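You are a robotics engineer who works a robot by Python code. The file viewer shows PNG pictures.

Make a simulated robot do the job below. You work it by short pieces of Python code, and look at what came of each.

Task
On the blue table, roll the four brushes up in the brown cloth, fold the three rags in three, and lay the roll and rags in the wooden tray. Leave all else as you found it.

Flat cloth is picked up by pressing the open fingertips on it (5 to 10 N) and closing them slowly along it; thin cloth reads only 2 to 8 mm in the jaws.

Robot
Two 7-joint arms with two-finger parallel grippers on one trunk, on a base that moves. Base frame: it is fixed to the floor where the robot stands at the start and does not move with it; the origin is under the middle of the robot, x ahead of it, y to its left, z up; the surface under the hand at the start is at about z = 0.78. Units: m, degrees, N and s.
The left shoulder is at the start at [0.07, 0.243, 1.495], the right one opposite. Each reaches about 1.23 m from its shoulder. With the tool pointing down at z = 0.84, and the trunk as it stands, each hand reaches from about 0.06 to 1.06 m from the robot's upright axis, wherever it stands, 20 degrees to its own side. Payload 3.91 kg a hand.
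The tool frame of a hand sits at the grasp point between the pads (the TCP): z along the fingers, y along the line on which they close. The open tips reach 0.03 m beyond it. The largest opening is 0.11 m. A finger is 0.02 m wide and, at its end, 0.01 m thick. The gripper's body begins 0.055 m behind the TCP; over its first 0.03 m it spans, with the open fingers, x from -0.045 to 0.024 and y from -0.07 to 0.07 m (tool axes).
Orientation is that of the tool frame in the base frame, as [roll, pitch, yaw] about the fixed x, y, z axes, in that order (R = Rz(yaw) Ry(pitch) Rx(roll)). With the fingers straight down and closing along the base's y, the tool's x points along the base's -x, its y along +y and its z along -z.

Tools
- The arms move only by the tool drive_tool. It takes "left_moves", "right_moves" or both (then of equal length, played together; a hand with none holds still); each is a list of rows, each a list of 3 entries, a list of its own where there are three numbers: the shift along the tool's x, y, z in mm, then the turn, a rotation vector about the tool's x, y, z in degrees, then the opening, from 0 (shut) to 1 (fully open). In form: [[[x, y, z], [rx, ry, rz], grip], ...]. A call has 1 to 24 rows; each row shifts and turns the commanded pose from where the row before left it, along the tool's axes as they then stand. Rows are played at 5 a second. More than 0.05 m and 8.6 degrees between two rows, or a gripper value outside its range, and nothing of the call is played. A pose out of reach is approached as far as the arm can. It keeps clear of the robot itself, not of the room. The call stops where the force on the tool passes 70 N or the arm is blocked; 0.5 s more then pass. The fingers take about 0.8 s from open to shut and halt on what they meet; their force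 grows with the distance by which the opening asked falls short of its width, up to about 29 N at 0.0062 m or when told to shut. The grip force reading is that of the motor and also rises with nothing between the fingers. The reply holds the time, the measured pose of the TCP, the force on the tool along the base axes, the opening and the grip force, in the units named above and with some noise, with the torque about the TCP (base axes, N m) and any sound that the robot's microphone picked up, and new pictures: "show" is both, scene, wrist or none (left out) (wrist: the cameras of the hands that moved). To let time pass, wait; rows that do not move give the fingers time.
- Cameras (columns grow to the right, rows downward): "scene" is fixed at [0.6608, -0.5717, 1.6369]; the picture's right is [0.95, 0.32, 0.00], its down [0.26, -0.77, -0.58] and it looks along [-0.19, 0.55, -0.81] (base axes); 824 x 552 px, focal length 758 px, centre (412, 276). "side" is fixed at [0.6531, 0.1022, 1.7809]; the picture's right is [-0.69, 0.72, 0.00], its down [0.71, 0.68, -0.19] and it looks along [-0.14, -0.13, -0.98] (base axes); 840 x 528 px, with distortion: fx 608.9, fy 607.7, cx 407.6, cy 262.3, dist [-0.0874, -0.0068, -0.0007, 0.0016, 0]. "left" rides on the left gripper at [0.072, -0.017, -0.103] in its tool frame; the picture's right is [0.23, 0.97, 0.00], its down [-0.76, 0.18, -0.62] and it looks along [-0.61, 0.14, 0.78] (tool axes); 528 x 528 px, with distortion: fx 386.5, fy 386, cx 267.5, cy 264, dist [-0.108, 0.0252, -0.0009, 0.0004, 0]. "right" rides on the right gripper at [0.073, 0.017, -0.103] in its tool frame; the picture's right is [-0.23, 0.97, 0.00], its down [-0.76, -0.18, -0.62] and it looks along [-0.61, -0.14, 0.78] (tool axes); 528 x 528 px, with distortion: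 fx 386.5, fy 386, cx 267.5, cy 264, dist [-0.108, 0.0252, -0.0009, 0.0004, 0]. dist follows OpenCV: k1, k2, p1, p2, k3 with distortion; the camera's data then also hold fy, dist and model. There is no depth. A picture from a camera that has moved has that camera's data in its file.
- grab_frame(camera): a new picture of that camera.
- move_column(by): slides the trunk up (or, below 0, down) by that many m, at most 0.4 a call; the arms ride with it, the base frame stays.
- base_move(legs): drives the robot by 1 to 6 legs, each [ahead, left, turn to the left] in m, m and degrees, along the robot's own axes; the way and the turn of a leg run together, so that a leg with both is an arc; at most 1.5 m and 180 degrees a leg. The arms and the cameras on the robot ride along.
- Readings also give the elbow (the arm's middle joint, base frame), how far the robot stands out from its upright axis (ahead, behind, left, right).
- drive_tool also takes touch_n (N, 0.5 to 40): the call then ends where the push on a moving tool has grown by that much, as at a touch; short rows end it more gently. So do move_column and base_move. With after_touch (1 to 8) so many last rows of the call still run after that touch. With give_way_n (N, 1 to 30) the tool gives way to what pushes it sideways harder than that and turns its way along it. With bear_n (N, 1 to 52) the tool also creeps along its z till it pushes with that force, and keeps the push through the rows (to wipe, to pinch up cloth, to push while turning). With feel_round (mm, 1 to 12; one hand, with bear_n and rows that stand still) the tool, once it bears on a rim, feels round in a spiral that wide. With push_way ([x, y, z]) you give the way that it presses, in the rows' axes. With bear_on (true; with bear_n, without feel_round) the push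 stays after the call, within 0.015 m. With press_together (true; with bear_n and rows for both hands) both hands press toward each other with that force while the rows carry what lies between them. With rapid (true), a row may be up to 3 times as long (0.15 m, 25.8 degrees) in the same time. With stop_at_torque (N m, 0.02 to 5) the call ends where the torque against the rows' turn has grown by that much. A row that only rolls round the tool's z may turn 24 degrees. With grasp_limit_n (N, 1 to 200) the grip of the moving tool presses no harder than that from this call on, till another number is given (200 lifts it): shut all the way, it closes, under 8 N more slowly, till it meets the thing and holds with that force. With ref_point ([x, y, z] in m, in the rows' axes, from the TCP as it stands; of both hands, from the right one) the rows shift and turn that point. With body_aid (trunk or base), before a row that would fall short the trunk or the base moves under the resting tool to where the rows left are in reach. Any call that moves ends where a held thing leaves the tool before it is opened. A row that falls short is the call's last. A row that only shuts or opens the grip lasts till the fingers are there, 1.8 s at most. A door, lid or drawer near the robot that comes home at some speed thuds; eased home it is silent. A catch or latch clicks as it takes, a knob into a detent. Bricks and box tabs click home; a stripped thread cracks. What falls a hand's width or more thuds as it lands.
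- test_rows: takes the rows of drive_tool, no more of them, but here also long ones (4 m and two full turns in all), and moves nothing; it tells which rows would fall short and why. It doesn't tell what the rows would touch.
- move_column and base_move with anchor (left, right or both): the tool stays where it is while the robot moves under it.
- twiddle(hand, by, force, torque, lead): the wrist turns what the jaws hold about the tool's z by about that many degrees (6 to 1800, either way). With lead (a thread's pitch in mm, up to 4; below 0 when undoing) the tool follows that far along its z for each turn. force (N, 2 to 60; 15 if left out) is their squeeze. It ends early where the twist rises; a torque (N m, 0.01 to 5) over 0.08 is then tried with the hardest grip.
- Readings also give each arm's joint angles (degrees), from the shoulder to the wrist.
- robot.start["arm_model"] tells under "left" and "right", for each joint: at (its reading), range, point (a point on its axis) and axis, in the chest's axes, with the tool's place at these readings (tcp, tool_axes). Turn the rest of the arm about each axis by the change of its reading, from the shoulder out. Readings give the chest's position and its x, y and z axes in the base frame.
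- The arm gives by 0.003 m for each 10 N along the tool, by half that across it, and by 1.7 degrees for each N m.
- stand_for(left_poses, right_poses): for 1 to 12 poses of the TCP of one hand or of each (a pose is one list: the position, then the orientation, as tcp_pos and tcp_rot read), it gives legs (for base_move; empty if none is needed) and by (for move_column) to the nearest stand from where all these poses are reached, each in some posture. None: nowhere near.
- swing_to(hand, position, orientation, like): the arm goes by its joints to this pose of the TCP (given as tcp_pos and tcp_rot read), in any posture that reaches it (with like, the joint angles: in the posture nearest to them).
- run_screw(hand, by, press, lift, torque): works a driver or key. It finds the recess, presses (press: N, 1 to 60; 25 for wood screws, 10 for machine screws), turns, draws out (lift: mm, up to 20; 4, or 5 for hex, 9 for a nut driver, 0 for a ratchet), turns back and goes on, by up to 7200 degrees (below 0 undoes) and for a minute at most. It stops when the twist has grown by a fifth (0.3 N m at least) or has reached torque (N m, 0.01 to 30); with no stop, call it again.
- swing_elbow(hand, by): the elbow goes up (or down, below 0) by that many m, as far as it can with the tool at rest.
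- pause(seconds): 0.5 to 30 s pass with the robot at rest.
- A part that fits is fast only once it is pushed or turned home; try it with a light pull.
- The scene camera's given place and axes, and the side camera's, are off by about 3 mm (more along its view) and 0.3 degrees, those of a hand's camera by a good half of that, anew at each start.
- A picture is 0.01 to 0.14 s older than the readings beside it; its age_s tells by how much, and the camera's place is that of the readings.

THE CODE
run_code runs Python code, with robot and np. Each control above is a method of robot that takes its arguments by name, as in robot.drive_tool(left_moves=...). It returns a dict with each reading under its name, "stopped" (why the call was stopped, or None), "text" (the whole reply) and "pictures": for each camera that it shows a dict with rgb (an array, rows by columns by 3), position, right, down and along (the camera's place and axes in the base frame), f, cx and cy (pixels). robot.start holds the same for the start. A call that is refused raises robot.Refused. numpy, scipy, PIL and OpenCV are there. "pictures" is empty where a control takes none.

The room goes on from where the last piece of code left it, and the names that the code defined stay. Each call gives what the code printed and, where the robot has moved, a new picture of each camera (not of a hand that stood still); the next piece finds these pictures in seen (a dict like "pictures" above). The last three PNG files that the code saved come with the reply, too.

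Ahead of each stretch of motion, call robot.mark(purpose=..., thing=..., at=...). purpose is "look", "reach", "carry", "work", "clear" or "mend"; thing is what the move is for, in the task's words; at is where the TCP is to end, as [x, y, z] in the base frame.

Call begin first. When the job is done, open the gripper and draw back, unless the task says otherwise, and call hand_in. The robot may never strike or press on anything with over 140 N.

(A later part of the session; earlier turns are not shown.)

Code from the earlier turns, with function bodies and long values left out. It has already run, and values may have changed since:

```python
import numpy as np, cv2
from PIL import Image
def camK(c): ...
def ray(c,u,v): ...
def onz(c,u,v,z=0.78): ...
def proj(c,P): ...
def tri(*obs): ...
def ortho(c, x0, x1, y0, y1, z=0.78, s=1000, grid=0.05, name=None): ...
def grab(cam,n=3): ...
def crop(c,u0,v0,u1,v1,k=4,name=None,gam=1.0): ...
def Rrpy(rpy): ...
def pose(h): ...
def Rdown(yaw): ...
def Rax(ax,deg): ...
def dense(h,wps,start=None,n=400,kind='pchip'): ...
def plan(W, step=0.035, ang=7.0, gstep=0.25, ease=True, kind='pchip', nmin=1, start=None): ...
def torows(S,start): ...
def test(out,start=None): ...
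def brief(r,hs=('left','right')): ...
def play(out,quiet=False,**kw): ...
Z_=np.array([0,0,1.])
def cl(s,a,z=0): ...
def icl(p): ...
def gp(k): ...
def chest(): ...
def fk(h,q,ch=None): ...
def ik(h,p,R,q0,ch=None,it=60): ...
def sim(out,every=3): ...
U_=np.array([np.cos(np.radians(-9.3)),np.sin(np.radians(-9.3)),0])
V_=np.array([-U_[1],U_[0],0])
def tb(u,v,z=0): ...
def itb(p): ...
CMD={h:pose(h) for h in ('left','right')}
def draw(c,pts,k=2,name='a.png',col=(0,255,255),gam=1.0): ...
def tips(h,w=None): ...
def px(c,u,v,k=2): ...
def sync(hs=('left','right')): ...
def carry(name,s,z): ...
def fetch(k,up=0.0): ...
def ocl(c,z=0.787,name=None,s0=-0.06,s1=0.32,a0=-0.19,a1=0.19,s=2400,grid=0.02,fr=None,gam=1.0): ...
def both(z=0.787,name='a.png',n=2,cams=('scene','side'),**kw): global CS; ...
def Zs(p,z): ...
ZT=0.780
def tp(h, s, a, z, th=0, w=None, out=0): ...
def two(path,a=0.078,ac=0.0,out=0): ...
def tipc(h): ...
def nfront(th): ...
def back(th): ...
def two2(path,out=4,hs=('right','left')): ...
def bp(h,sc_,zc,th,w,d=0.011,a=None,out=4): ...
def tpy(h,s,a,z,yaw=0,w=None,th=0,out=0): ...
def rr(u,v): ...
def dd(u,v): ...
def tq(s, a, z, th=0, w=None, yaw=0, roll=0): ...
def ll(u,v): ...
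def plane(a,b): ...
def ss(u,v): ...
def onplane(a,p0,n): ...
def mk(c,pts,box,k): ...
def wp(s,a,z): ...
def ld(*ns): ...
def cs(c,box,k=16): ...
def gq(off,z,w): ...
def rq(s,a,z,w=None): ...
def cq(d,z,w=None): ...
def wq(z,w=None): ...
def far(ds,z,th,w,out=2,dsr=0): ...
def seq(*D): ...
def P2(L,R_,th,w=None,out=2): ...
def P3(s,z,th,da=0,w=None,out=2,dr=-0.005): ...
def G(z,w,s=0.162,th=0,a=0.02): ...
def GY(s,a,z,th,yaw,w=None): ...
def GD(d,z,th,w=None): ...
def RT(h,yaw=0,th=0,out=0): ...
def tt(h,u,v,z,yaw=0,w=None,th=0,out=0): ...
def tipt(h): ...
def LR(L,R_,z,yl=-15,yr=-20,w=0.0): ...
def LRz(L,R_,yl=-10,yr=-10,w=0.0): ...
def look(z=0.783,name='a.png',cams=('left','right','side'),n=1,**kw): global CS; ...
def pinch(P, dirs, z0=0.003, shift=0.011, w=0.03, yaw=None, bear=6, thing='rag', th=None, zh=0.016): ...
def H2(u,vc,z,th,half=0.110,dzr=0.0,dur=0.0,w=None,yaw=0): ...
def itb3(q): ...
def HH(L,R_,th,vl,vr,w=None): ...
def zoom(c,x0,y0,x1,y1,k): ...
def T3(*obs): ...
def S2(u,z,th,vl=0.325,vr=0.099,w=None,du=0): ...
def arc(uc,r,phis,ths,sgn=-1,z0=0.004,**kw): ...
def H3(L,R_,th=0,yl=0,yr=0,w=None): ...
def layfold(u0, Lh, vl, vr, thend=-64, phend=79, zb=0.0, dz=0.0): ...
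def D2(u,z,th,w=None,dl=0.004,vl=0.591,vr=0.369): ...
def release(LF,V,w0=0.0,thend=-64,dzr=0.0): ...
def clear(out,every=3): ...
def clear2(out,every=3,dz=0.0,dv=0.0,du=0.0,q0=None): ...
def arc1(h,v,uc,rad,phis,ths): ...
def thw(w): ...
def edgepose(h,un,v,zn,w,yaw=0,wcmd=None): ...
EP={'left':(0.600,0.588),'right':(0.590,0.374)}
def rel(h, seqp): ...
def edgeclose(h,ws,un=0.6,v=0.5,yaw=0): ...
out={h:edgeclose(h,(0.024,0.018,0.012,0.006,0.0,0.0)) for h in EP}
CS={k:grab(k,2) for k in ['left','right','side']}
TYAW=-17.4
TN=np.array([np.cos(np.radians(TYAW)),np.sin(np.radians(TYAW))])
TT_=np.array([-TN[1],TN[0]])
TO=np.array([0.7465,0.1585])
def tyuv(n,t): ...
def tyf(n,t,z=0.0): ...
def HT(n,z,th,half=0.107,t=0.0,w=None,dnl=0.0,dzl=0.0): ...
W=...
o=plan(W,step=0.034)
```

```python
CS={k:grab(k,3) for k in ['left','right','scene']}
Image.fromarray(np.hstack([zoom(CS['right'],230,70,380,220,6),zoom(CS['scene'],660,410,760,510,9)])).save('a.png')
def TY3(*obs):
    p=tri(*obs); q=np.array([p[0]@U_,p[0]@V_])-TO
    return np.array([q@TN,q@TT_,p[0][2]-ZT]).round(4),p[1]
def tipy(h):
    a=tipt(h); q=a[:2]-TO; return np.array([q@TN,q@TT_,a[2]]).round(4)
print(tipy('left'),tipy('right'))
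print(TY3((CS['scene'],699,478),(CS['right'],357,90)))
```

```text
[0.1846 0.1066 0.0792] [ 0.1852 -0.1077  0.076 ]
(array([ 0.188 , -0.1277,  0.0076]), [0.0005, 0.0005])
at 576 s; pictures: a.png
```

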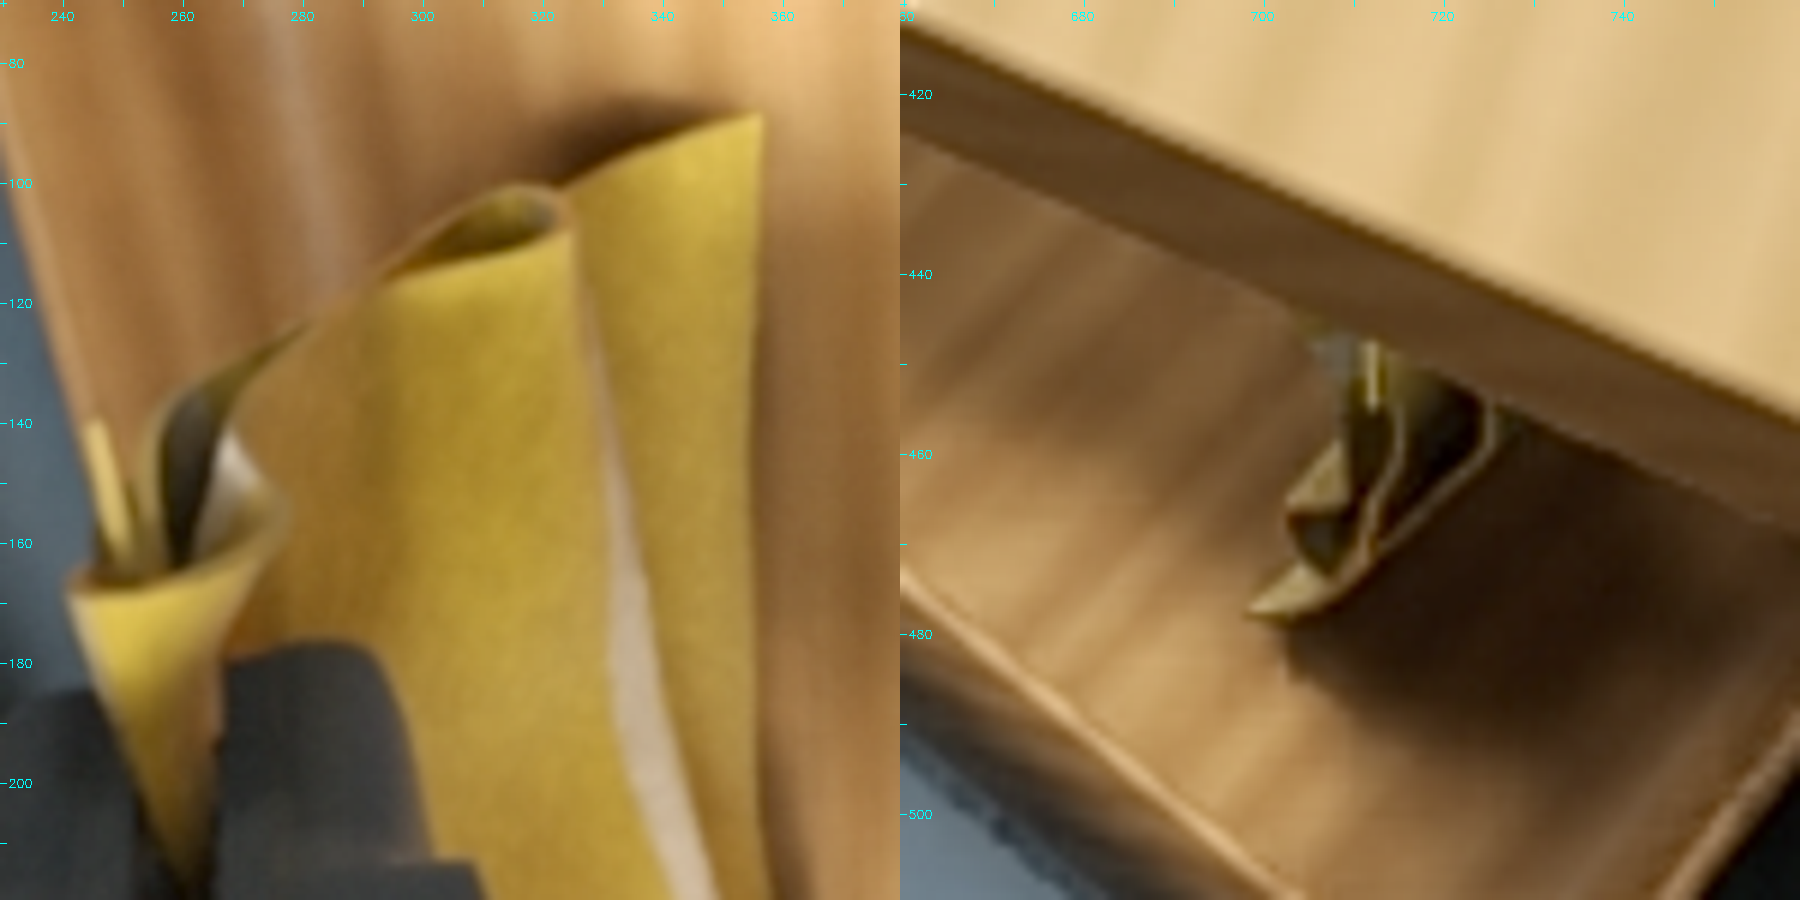

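```python
A=ocl(CS['left'],0.780,s0=0.92,s1=1.12,a0=0.12,a1=0.34,grid=0.01,fr=tb,gam=0.5,s=4000)
B=ocl(CS['right'],0.780,s0=0.92,s1=1.12,a0=-0.14,a1=0.08,grid=0.01,fr=tb,gam=0.6,s=4000)
Image.fromarray(np.hstack([A,B])).save('a.png')
W=seq(HT(0.152,0.075,-29),HT(0.160,0.052,-18),HT(0.182,0.027,-10),HT(0.196,0.0115,-6))
o=plan(W,step=0.018); clear2(o,2); t=test(o)
```

```text
left 0 elb [0.492 0.641 1.08 ] wr [0.802 0.253 1.02 ] dmin 0.11 s 0.875 [ 52.  17. -73.  77.  24. -54. -41.] 0.0
left 2 elb [0.508 0.634 1.1  ] wr [0.821 0.247 1.047] dmin 0.081 s 0.85 [ 55.  17. -73.  76.  37. -64. -48.] 0.0
left 4 elb [0.528 0.586 1.113] wr [0.873 0.231 1.039] dmin 0.076 s 0.7 [ 57.  11. -73.  64.  48. -70. -56.] 0.0
left 6 elb [0.541 0.526 1.125] wr [0.92  0.216 1.022] dmin 0.074 s 0.6 [ 59.   5. -73.  51.  53. -72. -63.] 0.0
left 8 elb [0.546 0.487 1.135] wr [0.943 0.209 1.01 ] dmin 0.072 s 0.55 [ 60.   1. -73.  41.  56. -72. -68.] 0.0
right 0 elb [ 0.429 -0.317  1.165] wr [0.739 0.049 1.02 ] dmin 0.124 s 0.975 [ 56.  43. -84.  94.  20. -66.  -3.] 0.0
right 2 elb [ 0.436 -0.318  1.177] wr [0.757 0.043 1.047] dmin 0.093 s 0.975 [ 58.  43. -83.  94.  36. -69. -11.] 0.0
right 4 elb [ 0.454 -0.298  1.176] wr [0.81  0.027 1.039] dmin 0.082 s 0.85 [ 59.  41. -82.  85.  51. -69. -21.] 0.0
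right 6 elb [ 0.471 -0.271  1.169] wr [0.856 0.012 1.022] dmin 0.081 s 0.75 [ 60.  37. -82.  76.  60. -70. -30.] 0.0
right 8 elb [ 0.48  -0.255  1.164] wr [0.88  0.005 1.01 ] dmin 0.083 s 0.7 [ 60.  35. -81.  71.  64. -70. -34.] 0.0
every row is in reach
at 576 s; pictures: scene, side, a.png
```

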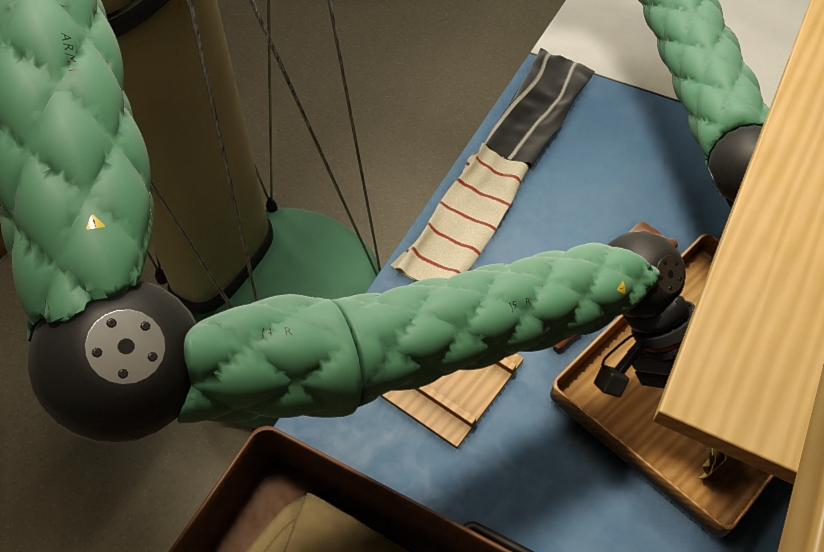

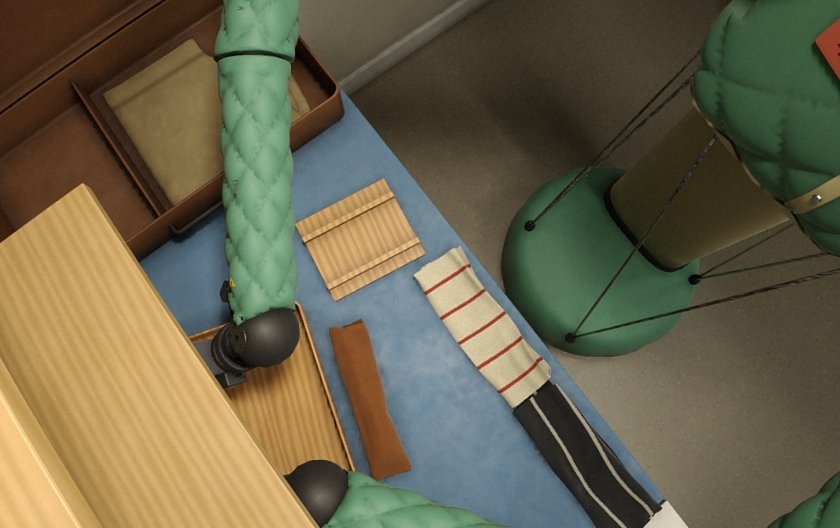

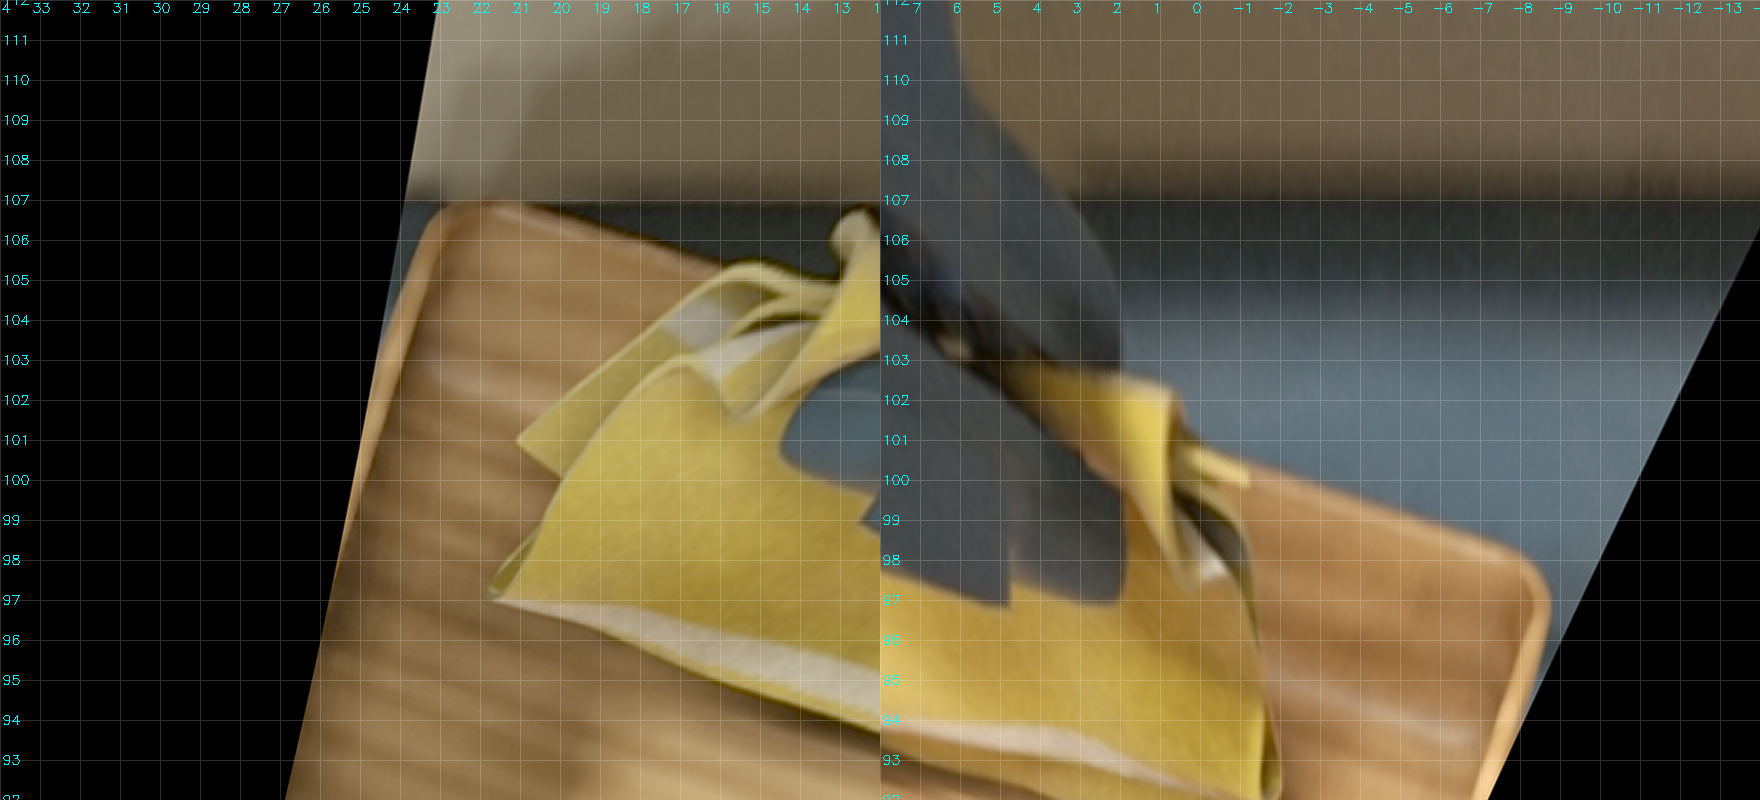

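```python
W=seq(HT(0.154,0.077,-29,dzl=-0.002),HT(0.161,0.053,-18,dzl=-0.002),HT(0.183,0.028,-10,dzl=-0.002),HT(0.198,0.0130,-5,dzl=-0.001))
o=plan(W,step=0.018)
robot.mark(purpose='carry',thing='yellow rag',at=list(W['left'][-1][0]))
r=play(o)
print(tipy('left'),tipy('right'))
look(0.787,'a.png',cams=('left','right'),n=1,s0=0.07,s1=0.29,a0=-0.19,a1=0.19,grid=0.01,gam=0.7,fr=tyf)
```

```text
err left [-0.3 -0.4  1.5] 0.81
  err right [-0.5 -1.1 -1.9] 0.46
t 577.9 stopped: None
  left pos [0.9846, 0.0432, 0.8234] rot [174.5, -0.6, 63.1] F [0.0, -0.1, 0.9] w 0.0042 gf 28.8 elb [0.617, 0.406, 1.133] q [59.8, 2.2, -71.8, 45.0, 54.1, -74.4, -66.6]
  right pos [0.8883, -0.1487, 0.821] rot [-175.1, 0.4, -116.9] F [0.0, 0.2, 0.1] w 0.0034 gf 29.2 elb [0.425, -0.334, 1.168] q [59.4, 36.2, -80.2, 72.6, 64.3, -71.0, -33.4]
  > left joints allow a turn about the tool's z of: [100.0, -250.0]
  > right joints allow a turn about the tool's z of: [260.0, -140.0]
[0.1981 0.1068 0.0135] [ 0.1981 -0.108   0.0111]
at 578 s; pictures: scene, right, left, side, a.png
```

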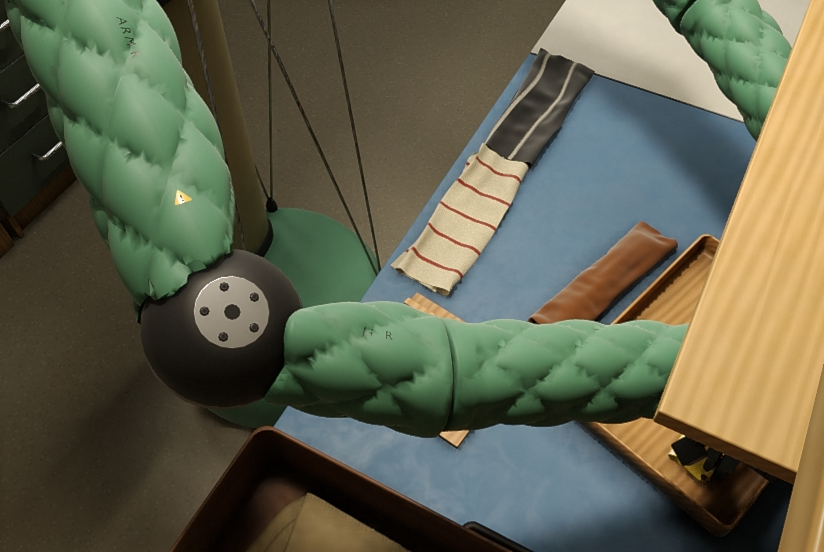

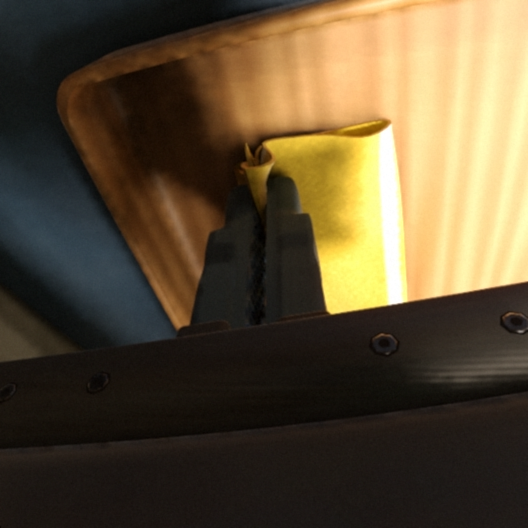

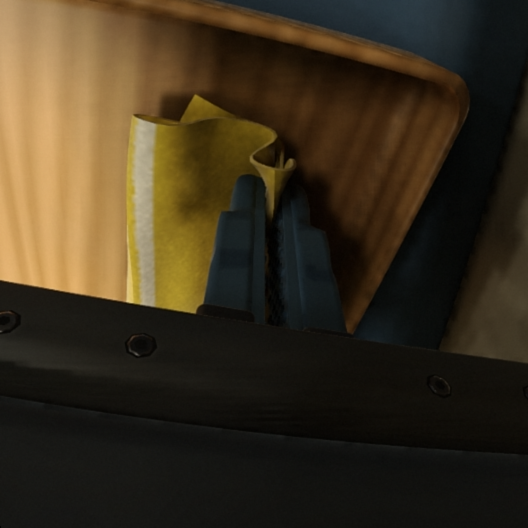

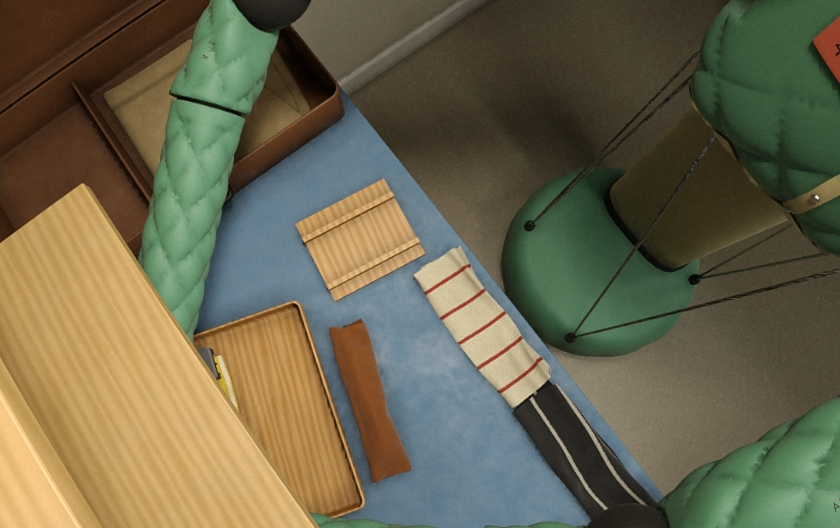

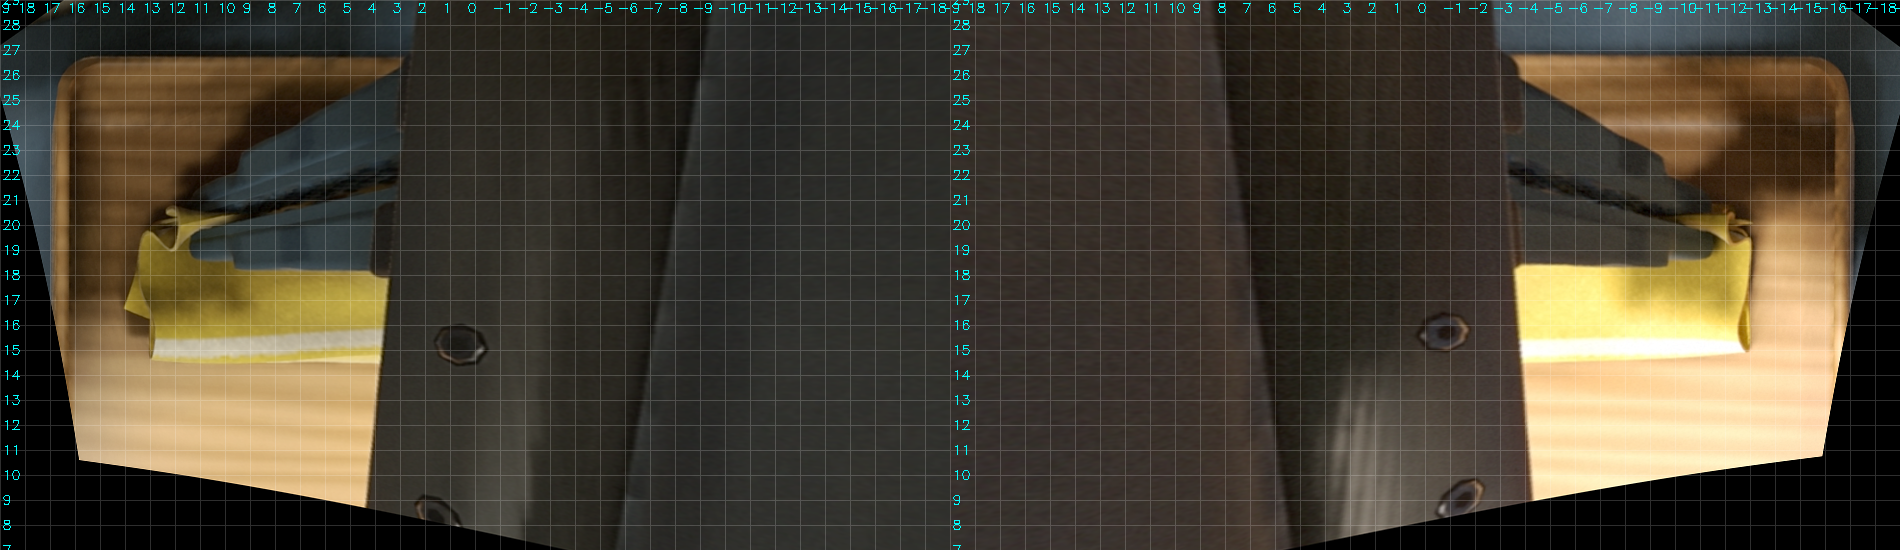

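```python
CS={k:grab(k,4) for k in ['left','right','scene','side']}
Image.fromarray(np.hstack([zoom(CS['right'],230,90,410,220,6)[:780],zoom(CS['scene'],660,420,740,500,10)[:780]])).save('a.png')
Image.fromarray(np.hstack([zoom(CS['left'],120,80,310,210,6)[:780],zoom(CS['side'],190,340,260,420,10)[:780]])).save('b.png')
```

```text
at 578 s; pictures: a.png, b.png
```

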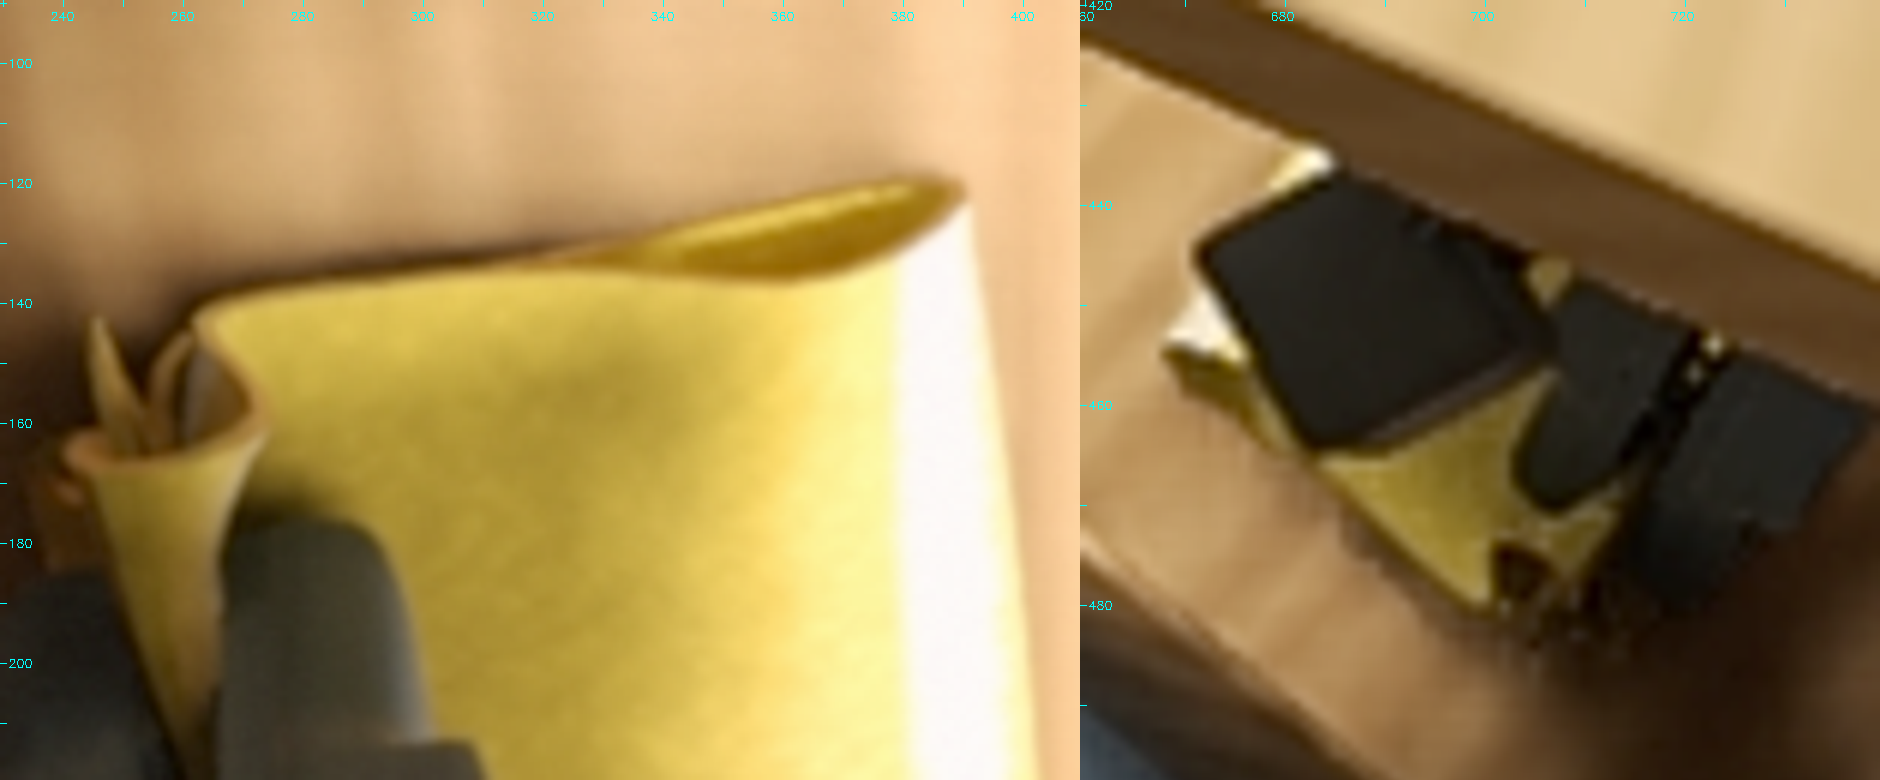

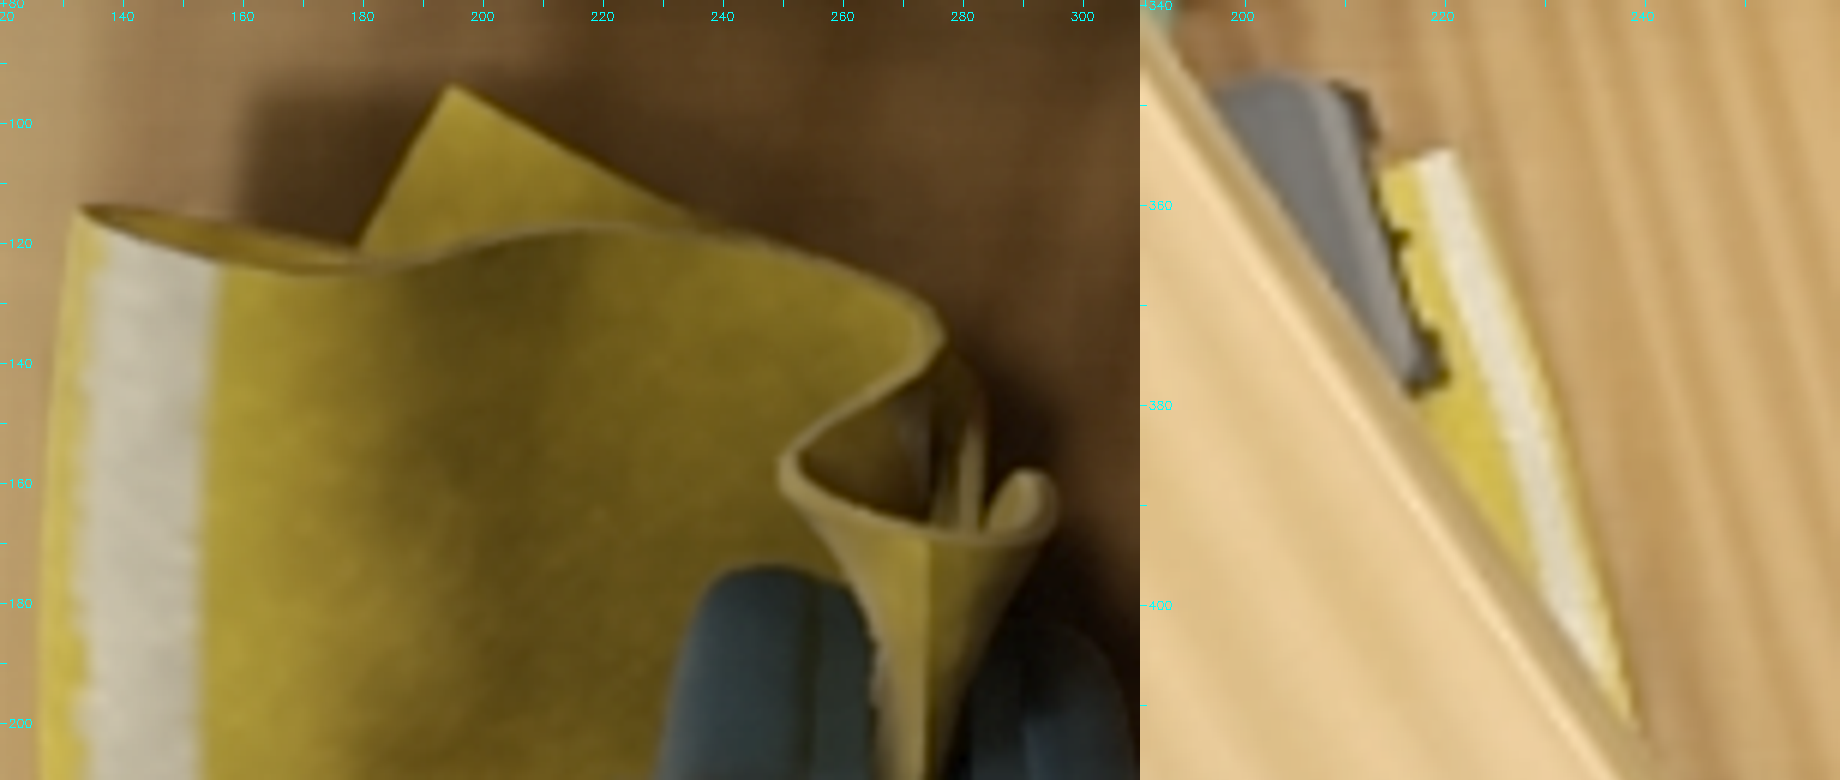

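```python
W=seq(HT(0.180,0.040,-14,dzl=-0.003),HT(0.150,0.078,-28,dzl=-0.003),HT(0.135,0.086,-32,dzl=-0.003))
o=plan(W,step=0.02); clear2(o,2)
robot.mark(purpose='mend',thing='yellow rag',at=list(W['left'][-1][0]))
r=play(o)
CS={k:grab(k,2) for k in ['left','right','scene']}
Image.fromarray(np.hstack([zoom(CS['left'],150,60,320,210,4),zoom(CS['right'],220,60,390,210,4),zoom(CS['scene'],640,400,720,500,6)])).save('a.png')
```

```text
left 0 elb [0.544 0.505 1.127] wr [0.935 0.212 1.017] dmin 0.073 s 0.575 [ 59.   3. -72.  46.  54. -73. -66.] 0.0
left 2 elb [0.53  0.577 1.112] wr [0.881 0.229 1.036] dmin 0.077 s 0.675 [ 57.  11. -73.  63.  47. -69. -57.] 0.0
left 4 elb [0.511 0.632 1.102] wr [0.826 0.246 1.049] dmin 0.078 s 0.825 [ 55.  17. -73.  75.  39. -65. -48.] 0.0
left 6 elb [0.499 0.656 1.094] wr [0.796 0.255 1.05 ] dmin 0.083 s 0.925 [ 54.  19. -73.  81.  34. -63. -45.] 0.0
right 0 elb [ 0.477 -0.264  1.166] wr [0.871 0.007 1.019] dmin 0.079 s 0.725 [ 60.  36. -81.  74.  62. -70. -32.] 0.0
right 2 elb [ 0.458 -0.297  1.177] wr [0.817 0.024 1.04 ] dmin 0.079 s 0.85 [ 60.  40. -82.  85.  51. -69. -22.] 0.0
right 4 elb [ 0.441 -0.32   1.182] wr [0.762 0.041 1.052] dmin 0.086 s 0.975 [ 59.  44. -84.  94.  39. -69. -12.] 0.0
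right 6 elb [ 0.432 -0.328  1.181] wr [0.732 0.051 1.053] dmin 0.099 s 1.0 [ 58.  45. -84.  98.  32. -70.  -7.] 0.0
  err left [-1.3 -0.5  0.7] 0.25
  err right [-0.5 -0.9 -1.4] 0.17
t 580.0 stopped: None
  left pos [0.9155, 0.0774, 0.8891] rot [147.8, -0.1, 63.2] F [0.2, 0.7, 0.6] w 0.0042 gf 28.9 elb [0.596, 0.575, 1.098] q [54.0, 19.8, -74.0, 82.8, 33.1, -64.0, -43.3]
  right pos [0.8201, -0.1142, 0.89] rot [-148.1, 0.1, -116.8] F [-0.1, 0.0, 0.6] w 0.0034 gf 29.2 elb [0.364, -0.395, 1.185] q [58.1, 45.5, -83.9, 99.4, 31.9, -70.4, -6.9]
  > left joints allow a turn about the tool's z of: [180.0, -190.0]
  > right joints allow a turn about the tool's z of: [250.0, -200.0]
at 580 s; pictures: scene, right, left, side, a.png
```

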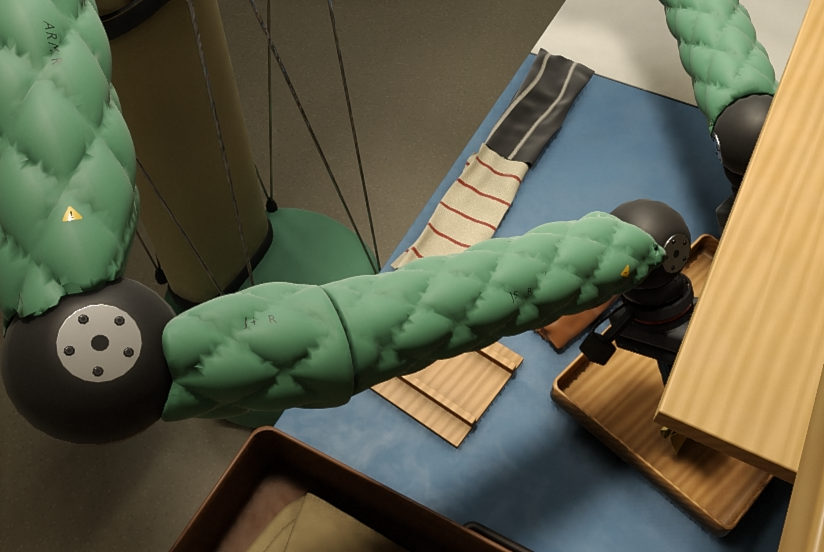

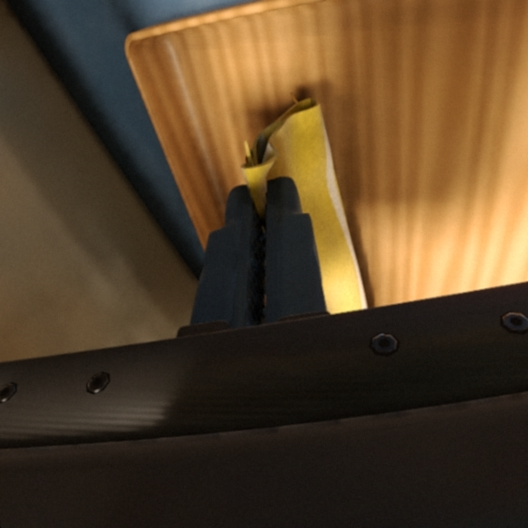

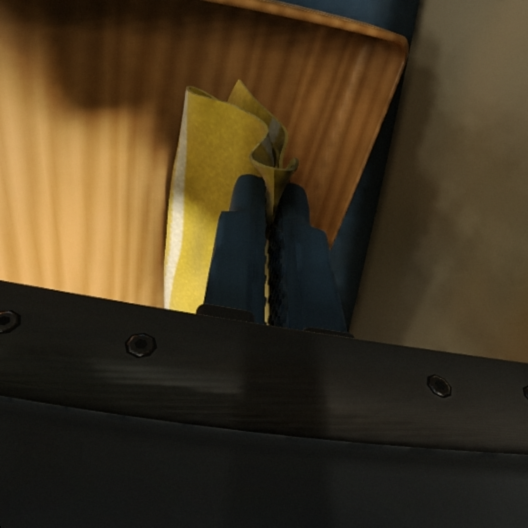

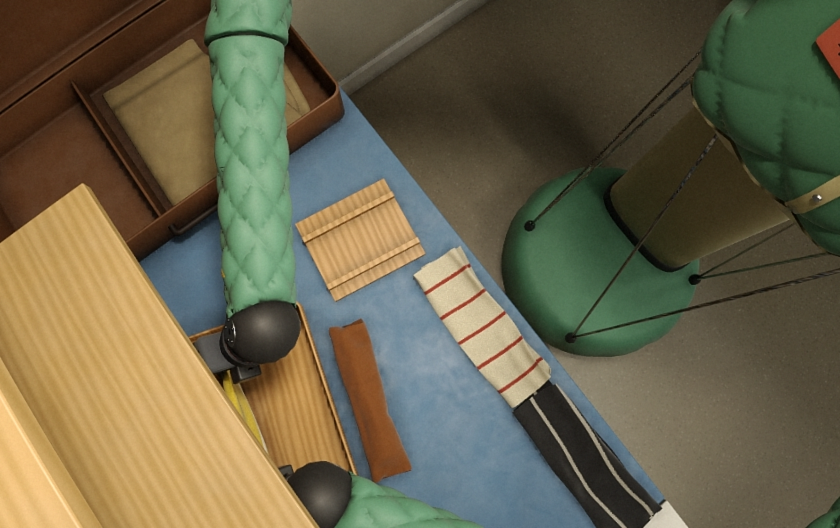

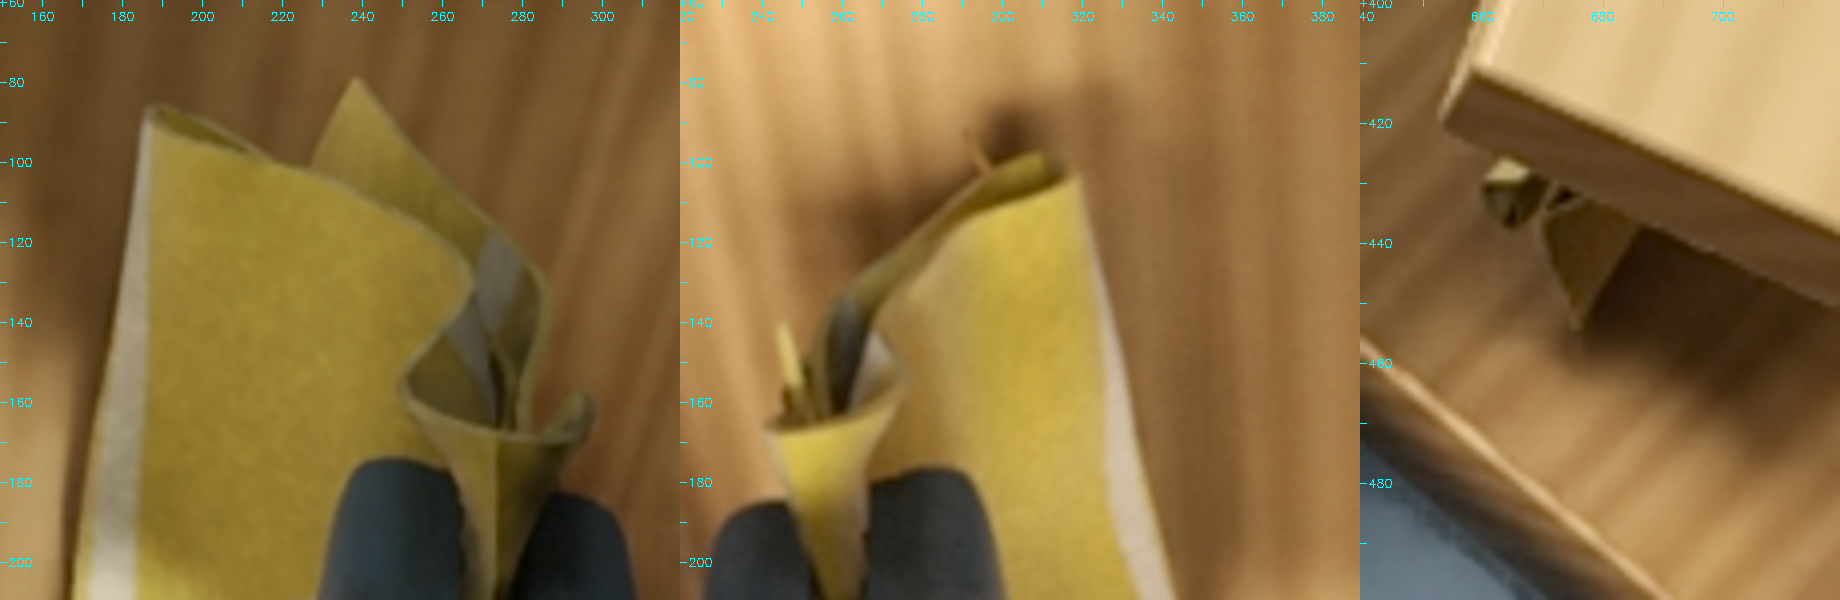

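```python
W=seq(HT(0.06,0.098,-32,dzl=-0.003),HT(-0.02,0.098,-28,dzl=-0.003),HT(-0.036,0.080,-22,dzl=-0.003),
      HT(0.0,0.066,-18,dzl=-0.003),HT(0.07,0.052,-14,dzl=-0.003),HT(0.15,0.030,-9,dzl=-0.002),HT(0.198,0.0125,-5,dzl=-0.002))
o=plan(W,step=0.026); clear2(o,3); test(o)
robot.mark(purpose='mend',thing='yellow rag',at=list(W['left'][-1][0]))
r=play(o)
print(tipy('left'),tipy('right'))
CS={k:grab(k,2) for k in ['left','right','scene']}
Image.fromarray(np.hstack([zoom(CS['left'],110,70,320,220,4),zoom(CS['right'],220,70,430,220,4)])).save('a.png')
```

```text
left 0 elb [0.494 0.666 1.096] wr [0.783 0.259 1.053] dmin 0.082 s 0.975 [ 54.  20. -74.  83.  34. -64. -43.] 0.0
left 3 elb [0.464 0.718 1.087] wr [0.71  0.282 1.062] dmin 0.106 s 1.0 [ 51.  26. -74.  96.  31. -68. -38.] 0.0
left 6 elb [0.444 0.748 1.084] wr [0.662 0.297 1.065] dmin 0.144 s 1.0 [ 49.  30. -75. 103.  35. -75. -37.] 0.0
left 9 elb [0.479 0.693 1.09 ] wr [0.746 0.271 1.048] dmin 0.096 s 1.0 [ 52.  23. -75.  89.  44. -76. -45.] 0.0
left 12 elb [0.512 0.625 1.103] wr [0.831 0.244 1.037] dmin 0.087 s 0.8 [ 55.  16. -74.  73.  49. -75. -52.] 0.0
left 15 elb [0.54  0.53  1.124] wr [0.917 0.217 1.019] dmin 0.077 s 0.6 [ 59.   6. -74.  51.  55. -74. -63.] 0.0
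left 17 elb [0.548 0.477 1.139] wr [0.949 0.207 1.01 ] dmin 0.07 s 0.55 [ 61.  -0. -73.  39.  57. -73. -69.] 0.0
right 0 elb [ 0.426 -0.331  1.181] wr [0.719 0.055 1.056] dmin 0.105 s 1.0 [ 58.  45. -84. 100.  32. -71.  -7.] 0.0
right 3 elb [ 0.406 -0.347  1.177] wr [0.646 0.078 1.065] dmin 0.158 s 1.0 [ 56.  47. -85. 110.  29. -76.  -1.] 0.0
right 6 elb [ 0.394 -0.353  1.169] wr [0.598 0.093 1.068] dmin 0.201 s 1.0 [ 54.  48. -85. 115.  34. -80.   1.] 0.0
right 9 elb [ 0.413 -0.338  1.171] wr [0.682 0.067 1.051] dmin 0.134 s 1.0 [ 56.  46. -84. 104.  46. -75.  -9.] 0.0
right 12 elb [ 0.438 -0.313  1.172] wr [0.767 0.04  1.039] dmin 0.096 s 0.95 [ 58.  43. -82.  92.  54. -72. -18.] 0.0
right 15 elb [ 0.469 -0.273  1.168] wr [0.853 0.013 1.02 ] dmin 0.083 s 0.75 [ 59.  37. -81.  77.  62. -71. -30.] 0.0
right 17 elb [ 0.482 -0.252  1.165] wr [0.885 0.003 1.012] dmin 0.081 s 0.675 [ 60.  35. -81.  70.  65. -71. -35.] 0.0
every row is in reach
  err left [-0.8 -0.1  1.8] 0.7
  err right [ 0.  -0.3  0.7] 0.33
t 584.3 stopped: None
  left pos [0.9841, 0.0435, 0.8222] rot [174.4, -0.2, 63.0] F [-0.6, 0.2, 1.9] w 0.0042 gf 29.0 elb [0.618, 0.406, 1.133] q [59.9, 2.3, -72.2, 44.8, 54.9, -73.8, -66.7]
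  right pos [0.8888, -0.1479, 0.8231] rot [-175.3, 0.1, -116.8] F [-1.6, 0.7, 5.5] w 0.0039 gf 29.1 elb [0.427, -0.333, 1.169] q [59.8, 36.0, -80.5, 72.3, 64.6, -71.4, -33.5]
  > left joints allow a turn about the tool's z of: [100.0, -250.0]
  > right joints allow a turn about the tool's z of: [260.0, -140.0]
[0.1976 0.1067 0.0123] [ 0.198  -0.1072  0.0132]
at 584 s; pictures: scene, right, left, side, a.png
```

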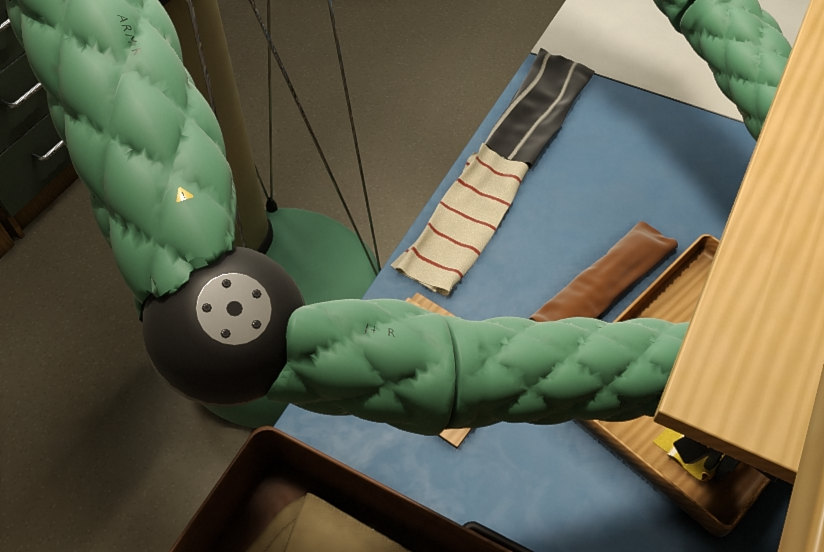

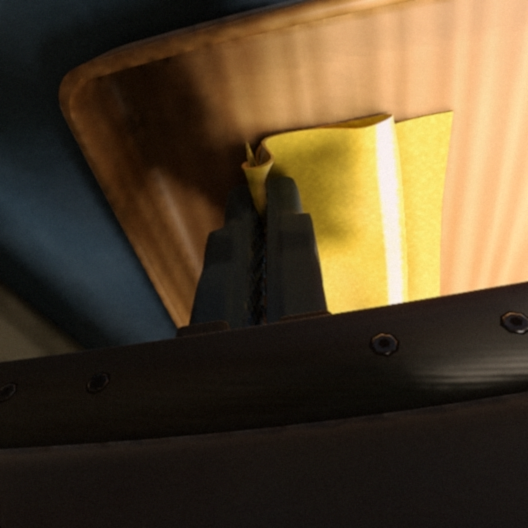

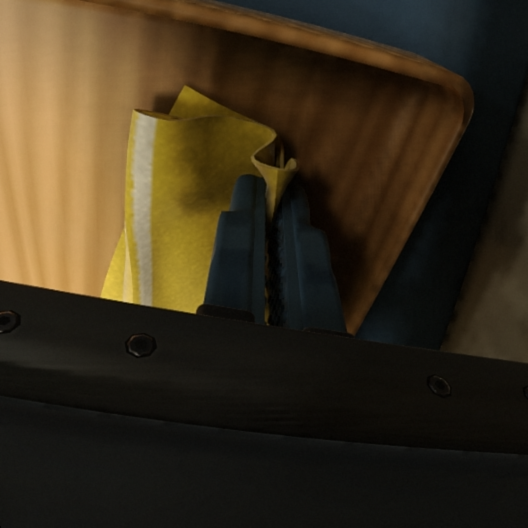

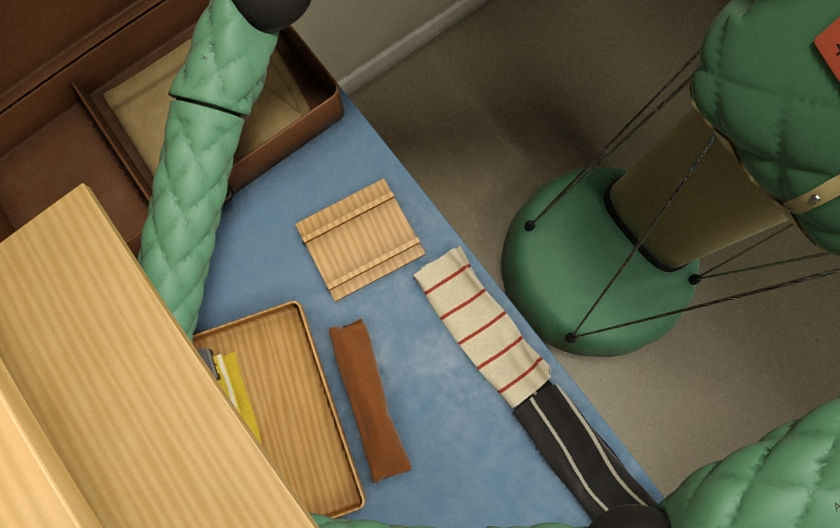

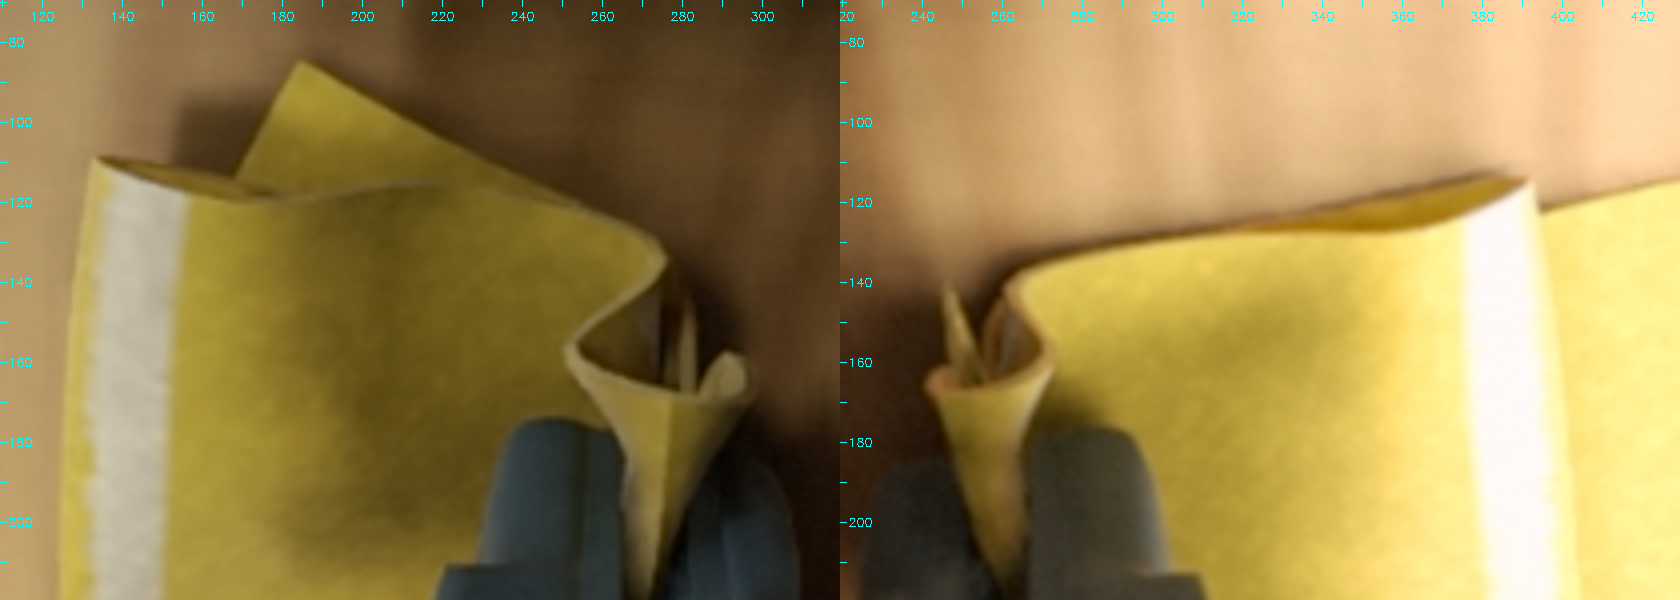

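```python
W=seq(HT(0.205,0.0115,-5,w=0.018,dzl=-0.002),HT(0.213,0.0125,-6,w=0.034,dzl=-0.002))
robot.mark(purpose='clear',thing='yellow rag',at=list(W['left'][-1][0]))
r=play(plan(W,gstep=0.06,ease=False),quiet=True)
W=seq(HT(0.208,0.036,-14,w=0.036,dzl=-0.002))
r=play(plan(W,step=0.012))
print(tipy('left'),tipy('right'))
look(0.788,'a.png',cams=('left','right'),n=2,s0=0.09,s1=0.28,a0=-0.18,a1=0.18,grid=0.01,gam=0.7,fr=tyf)
Image.fromarray(np.hstack([zoom(CS['left'],110,70,380,250,3),zoom(CS['right'],170,70,440,250,3)])).save('b.png')
```

```text
err left [-1.4 -0.5  1.8] 0.55
  err right [-0.8 -1.3 -1.8] 0.33
t 588.7 stopped: None
  left pos [0.9883, 0.0407, 0.8449] rot [165.9, -0.5, 63.1] F [0.1, 0.4, 0.5] w 0.0356 gf 0.0 elb [0.623, 0.445, 1.133] q [59.9, 6.4, -74.1, 53.9, 51.2, -68.8, -60.6]
  right pos [0.8928, -0.1513, 0.8433] rot [-166.3, 0.1, -116.8] F [0.0, 0.2, 0.4] w 0.0354 gf 0.1 elb [0.415, -0.35, 1.177] q [60.0, 38.4, -81.1, 78.1, 55.9, -68.3, -27.4]
  > left joints allow a turn about the tool's z of: [110.0, -260.0]
  > right joints allow a turn about the tool's z of: [260.0, -150.0]
[0.207  0.1062 0.0358] [ 0.2077 -0.1084  0.0342]
at 589 s; pictures: scene, right, left, side, a.png, b.png
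```

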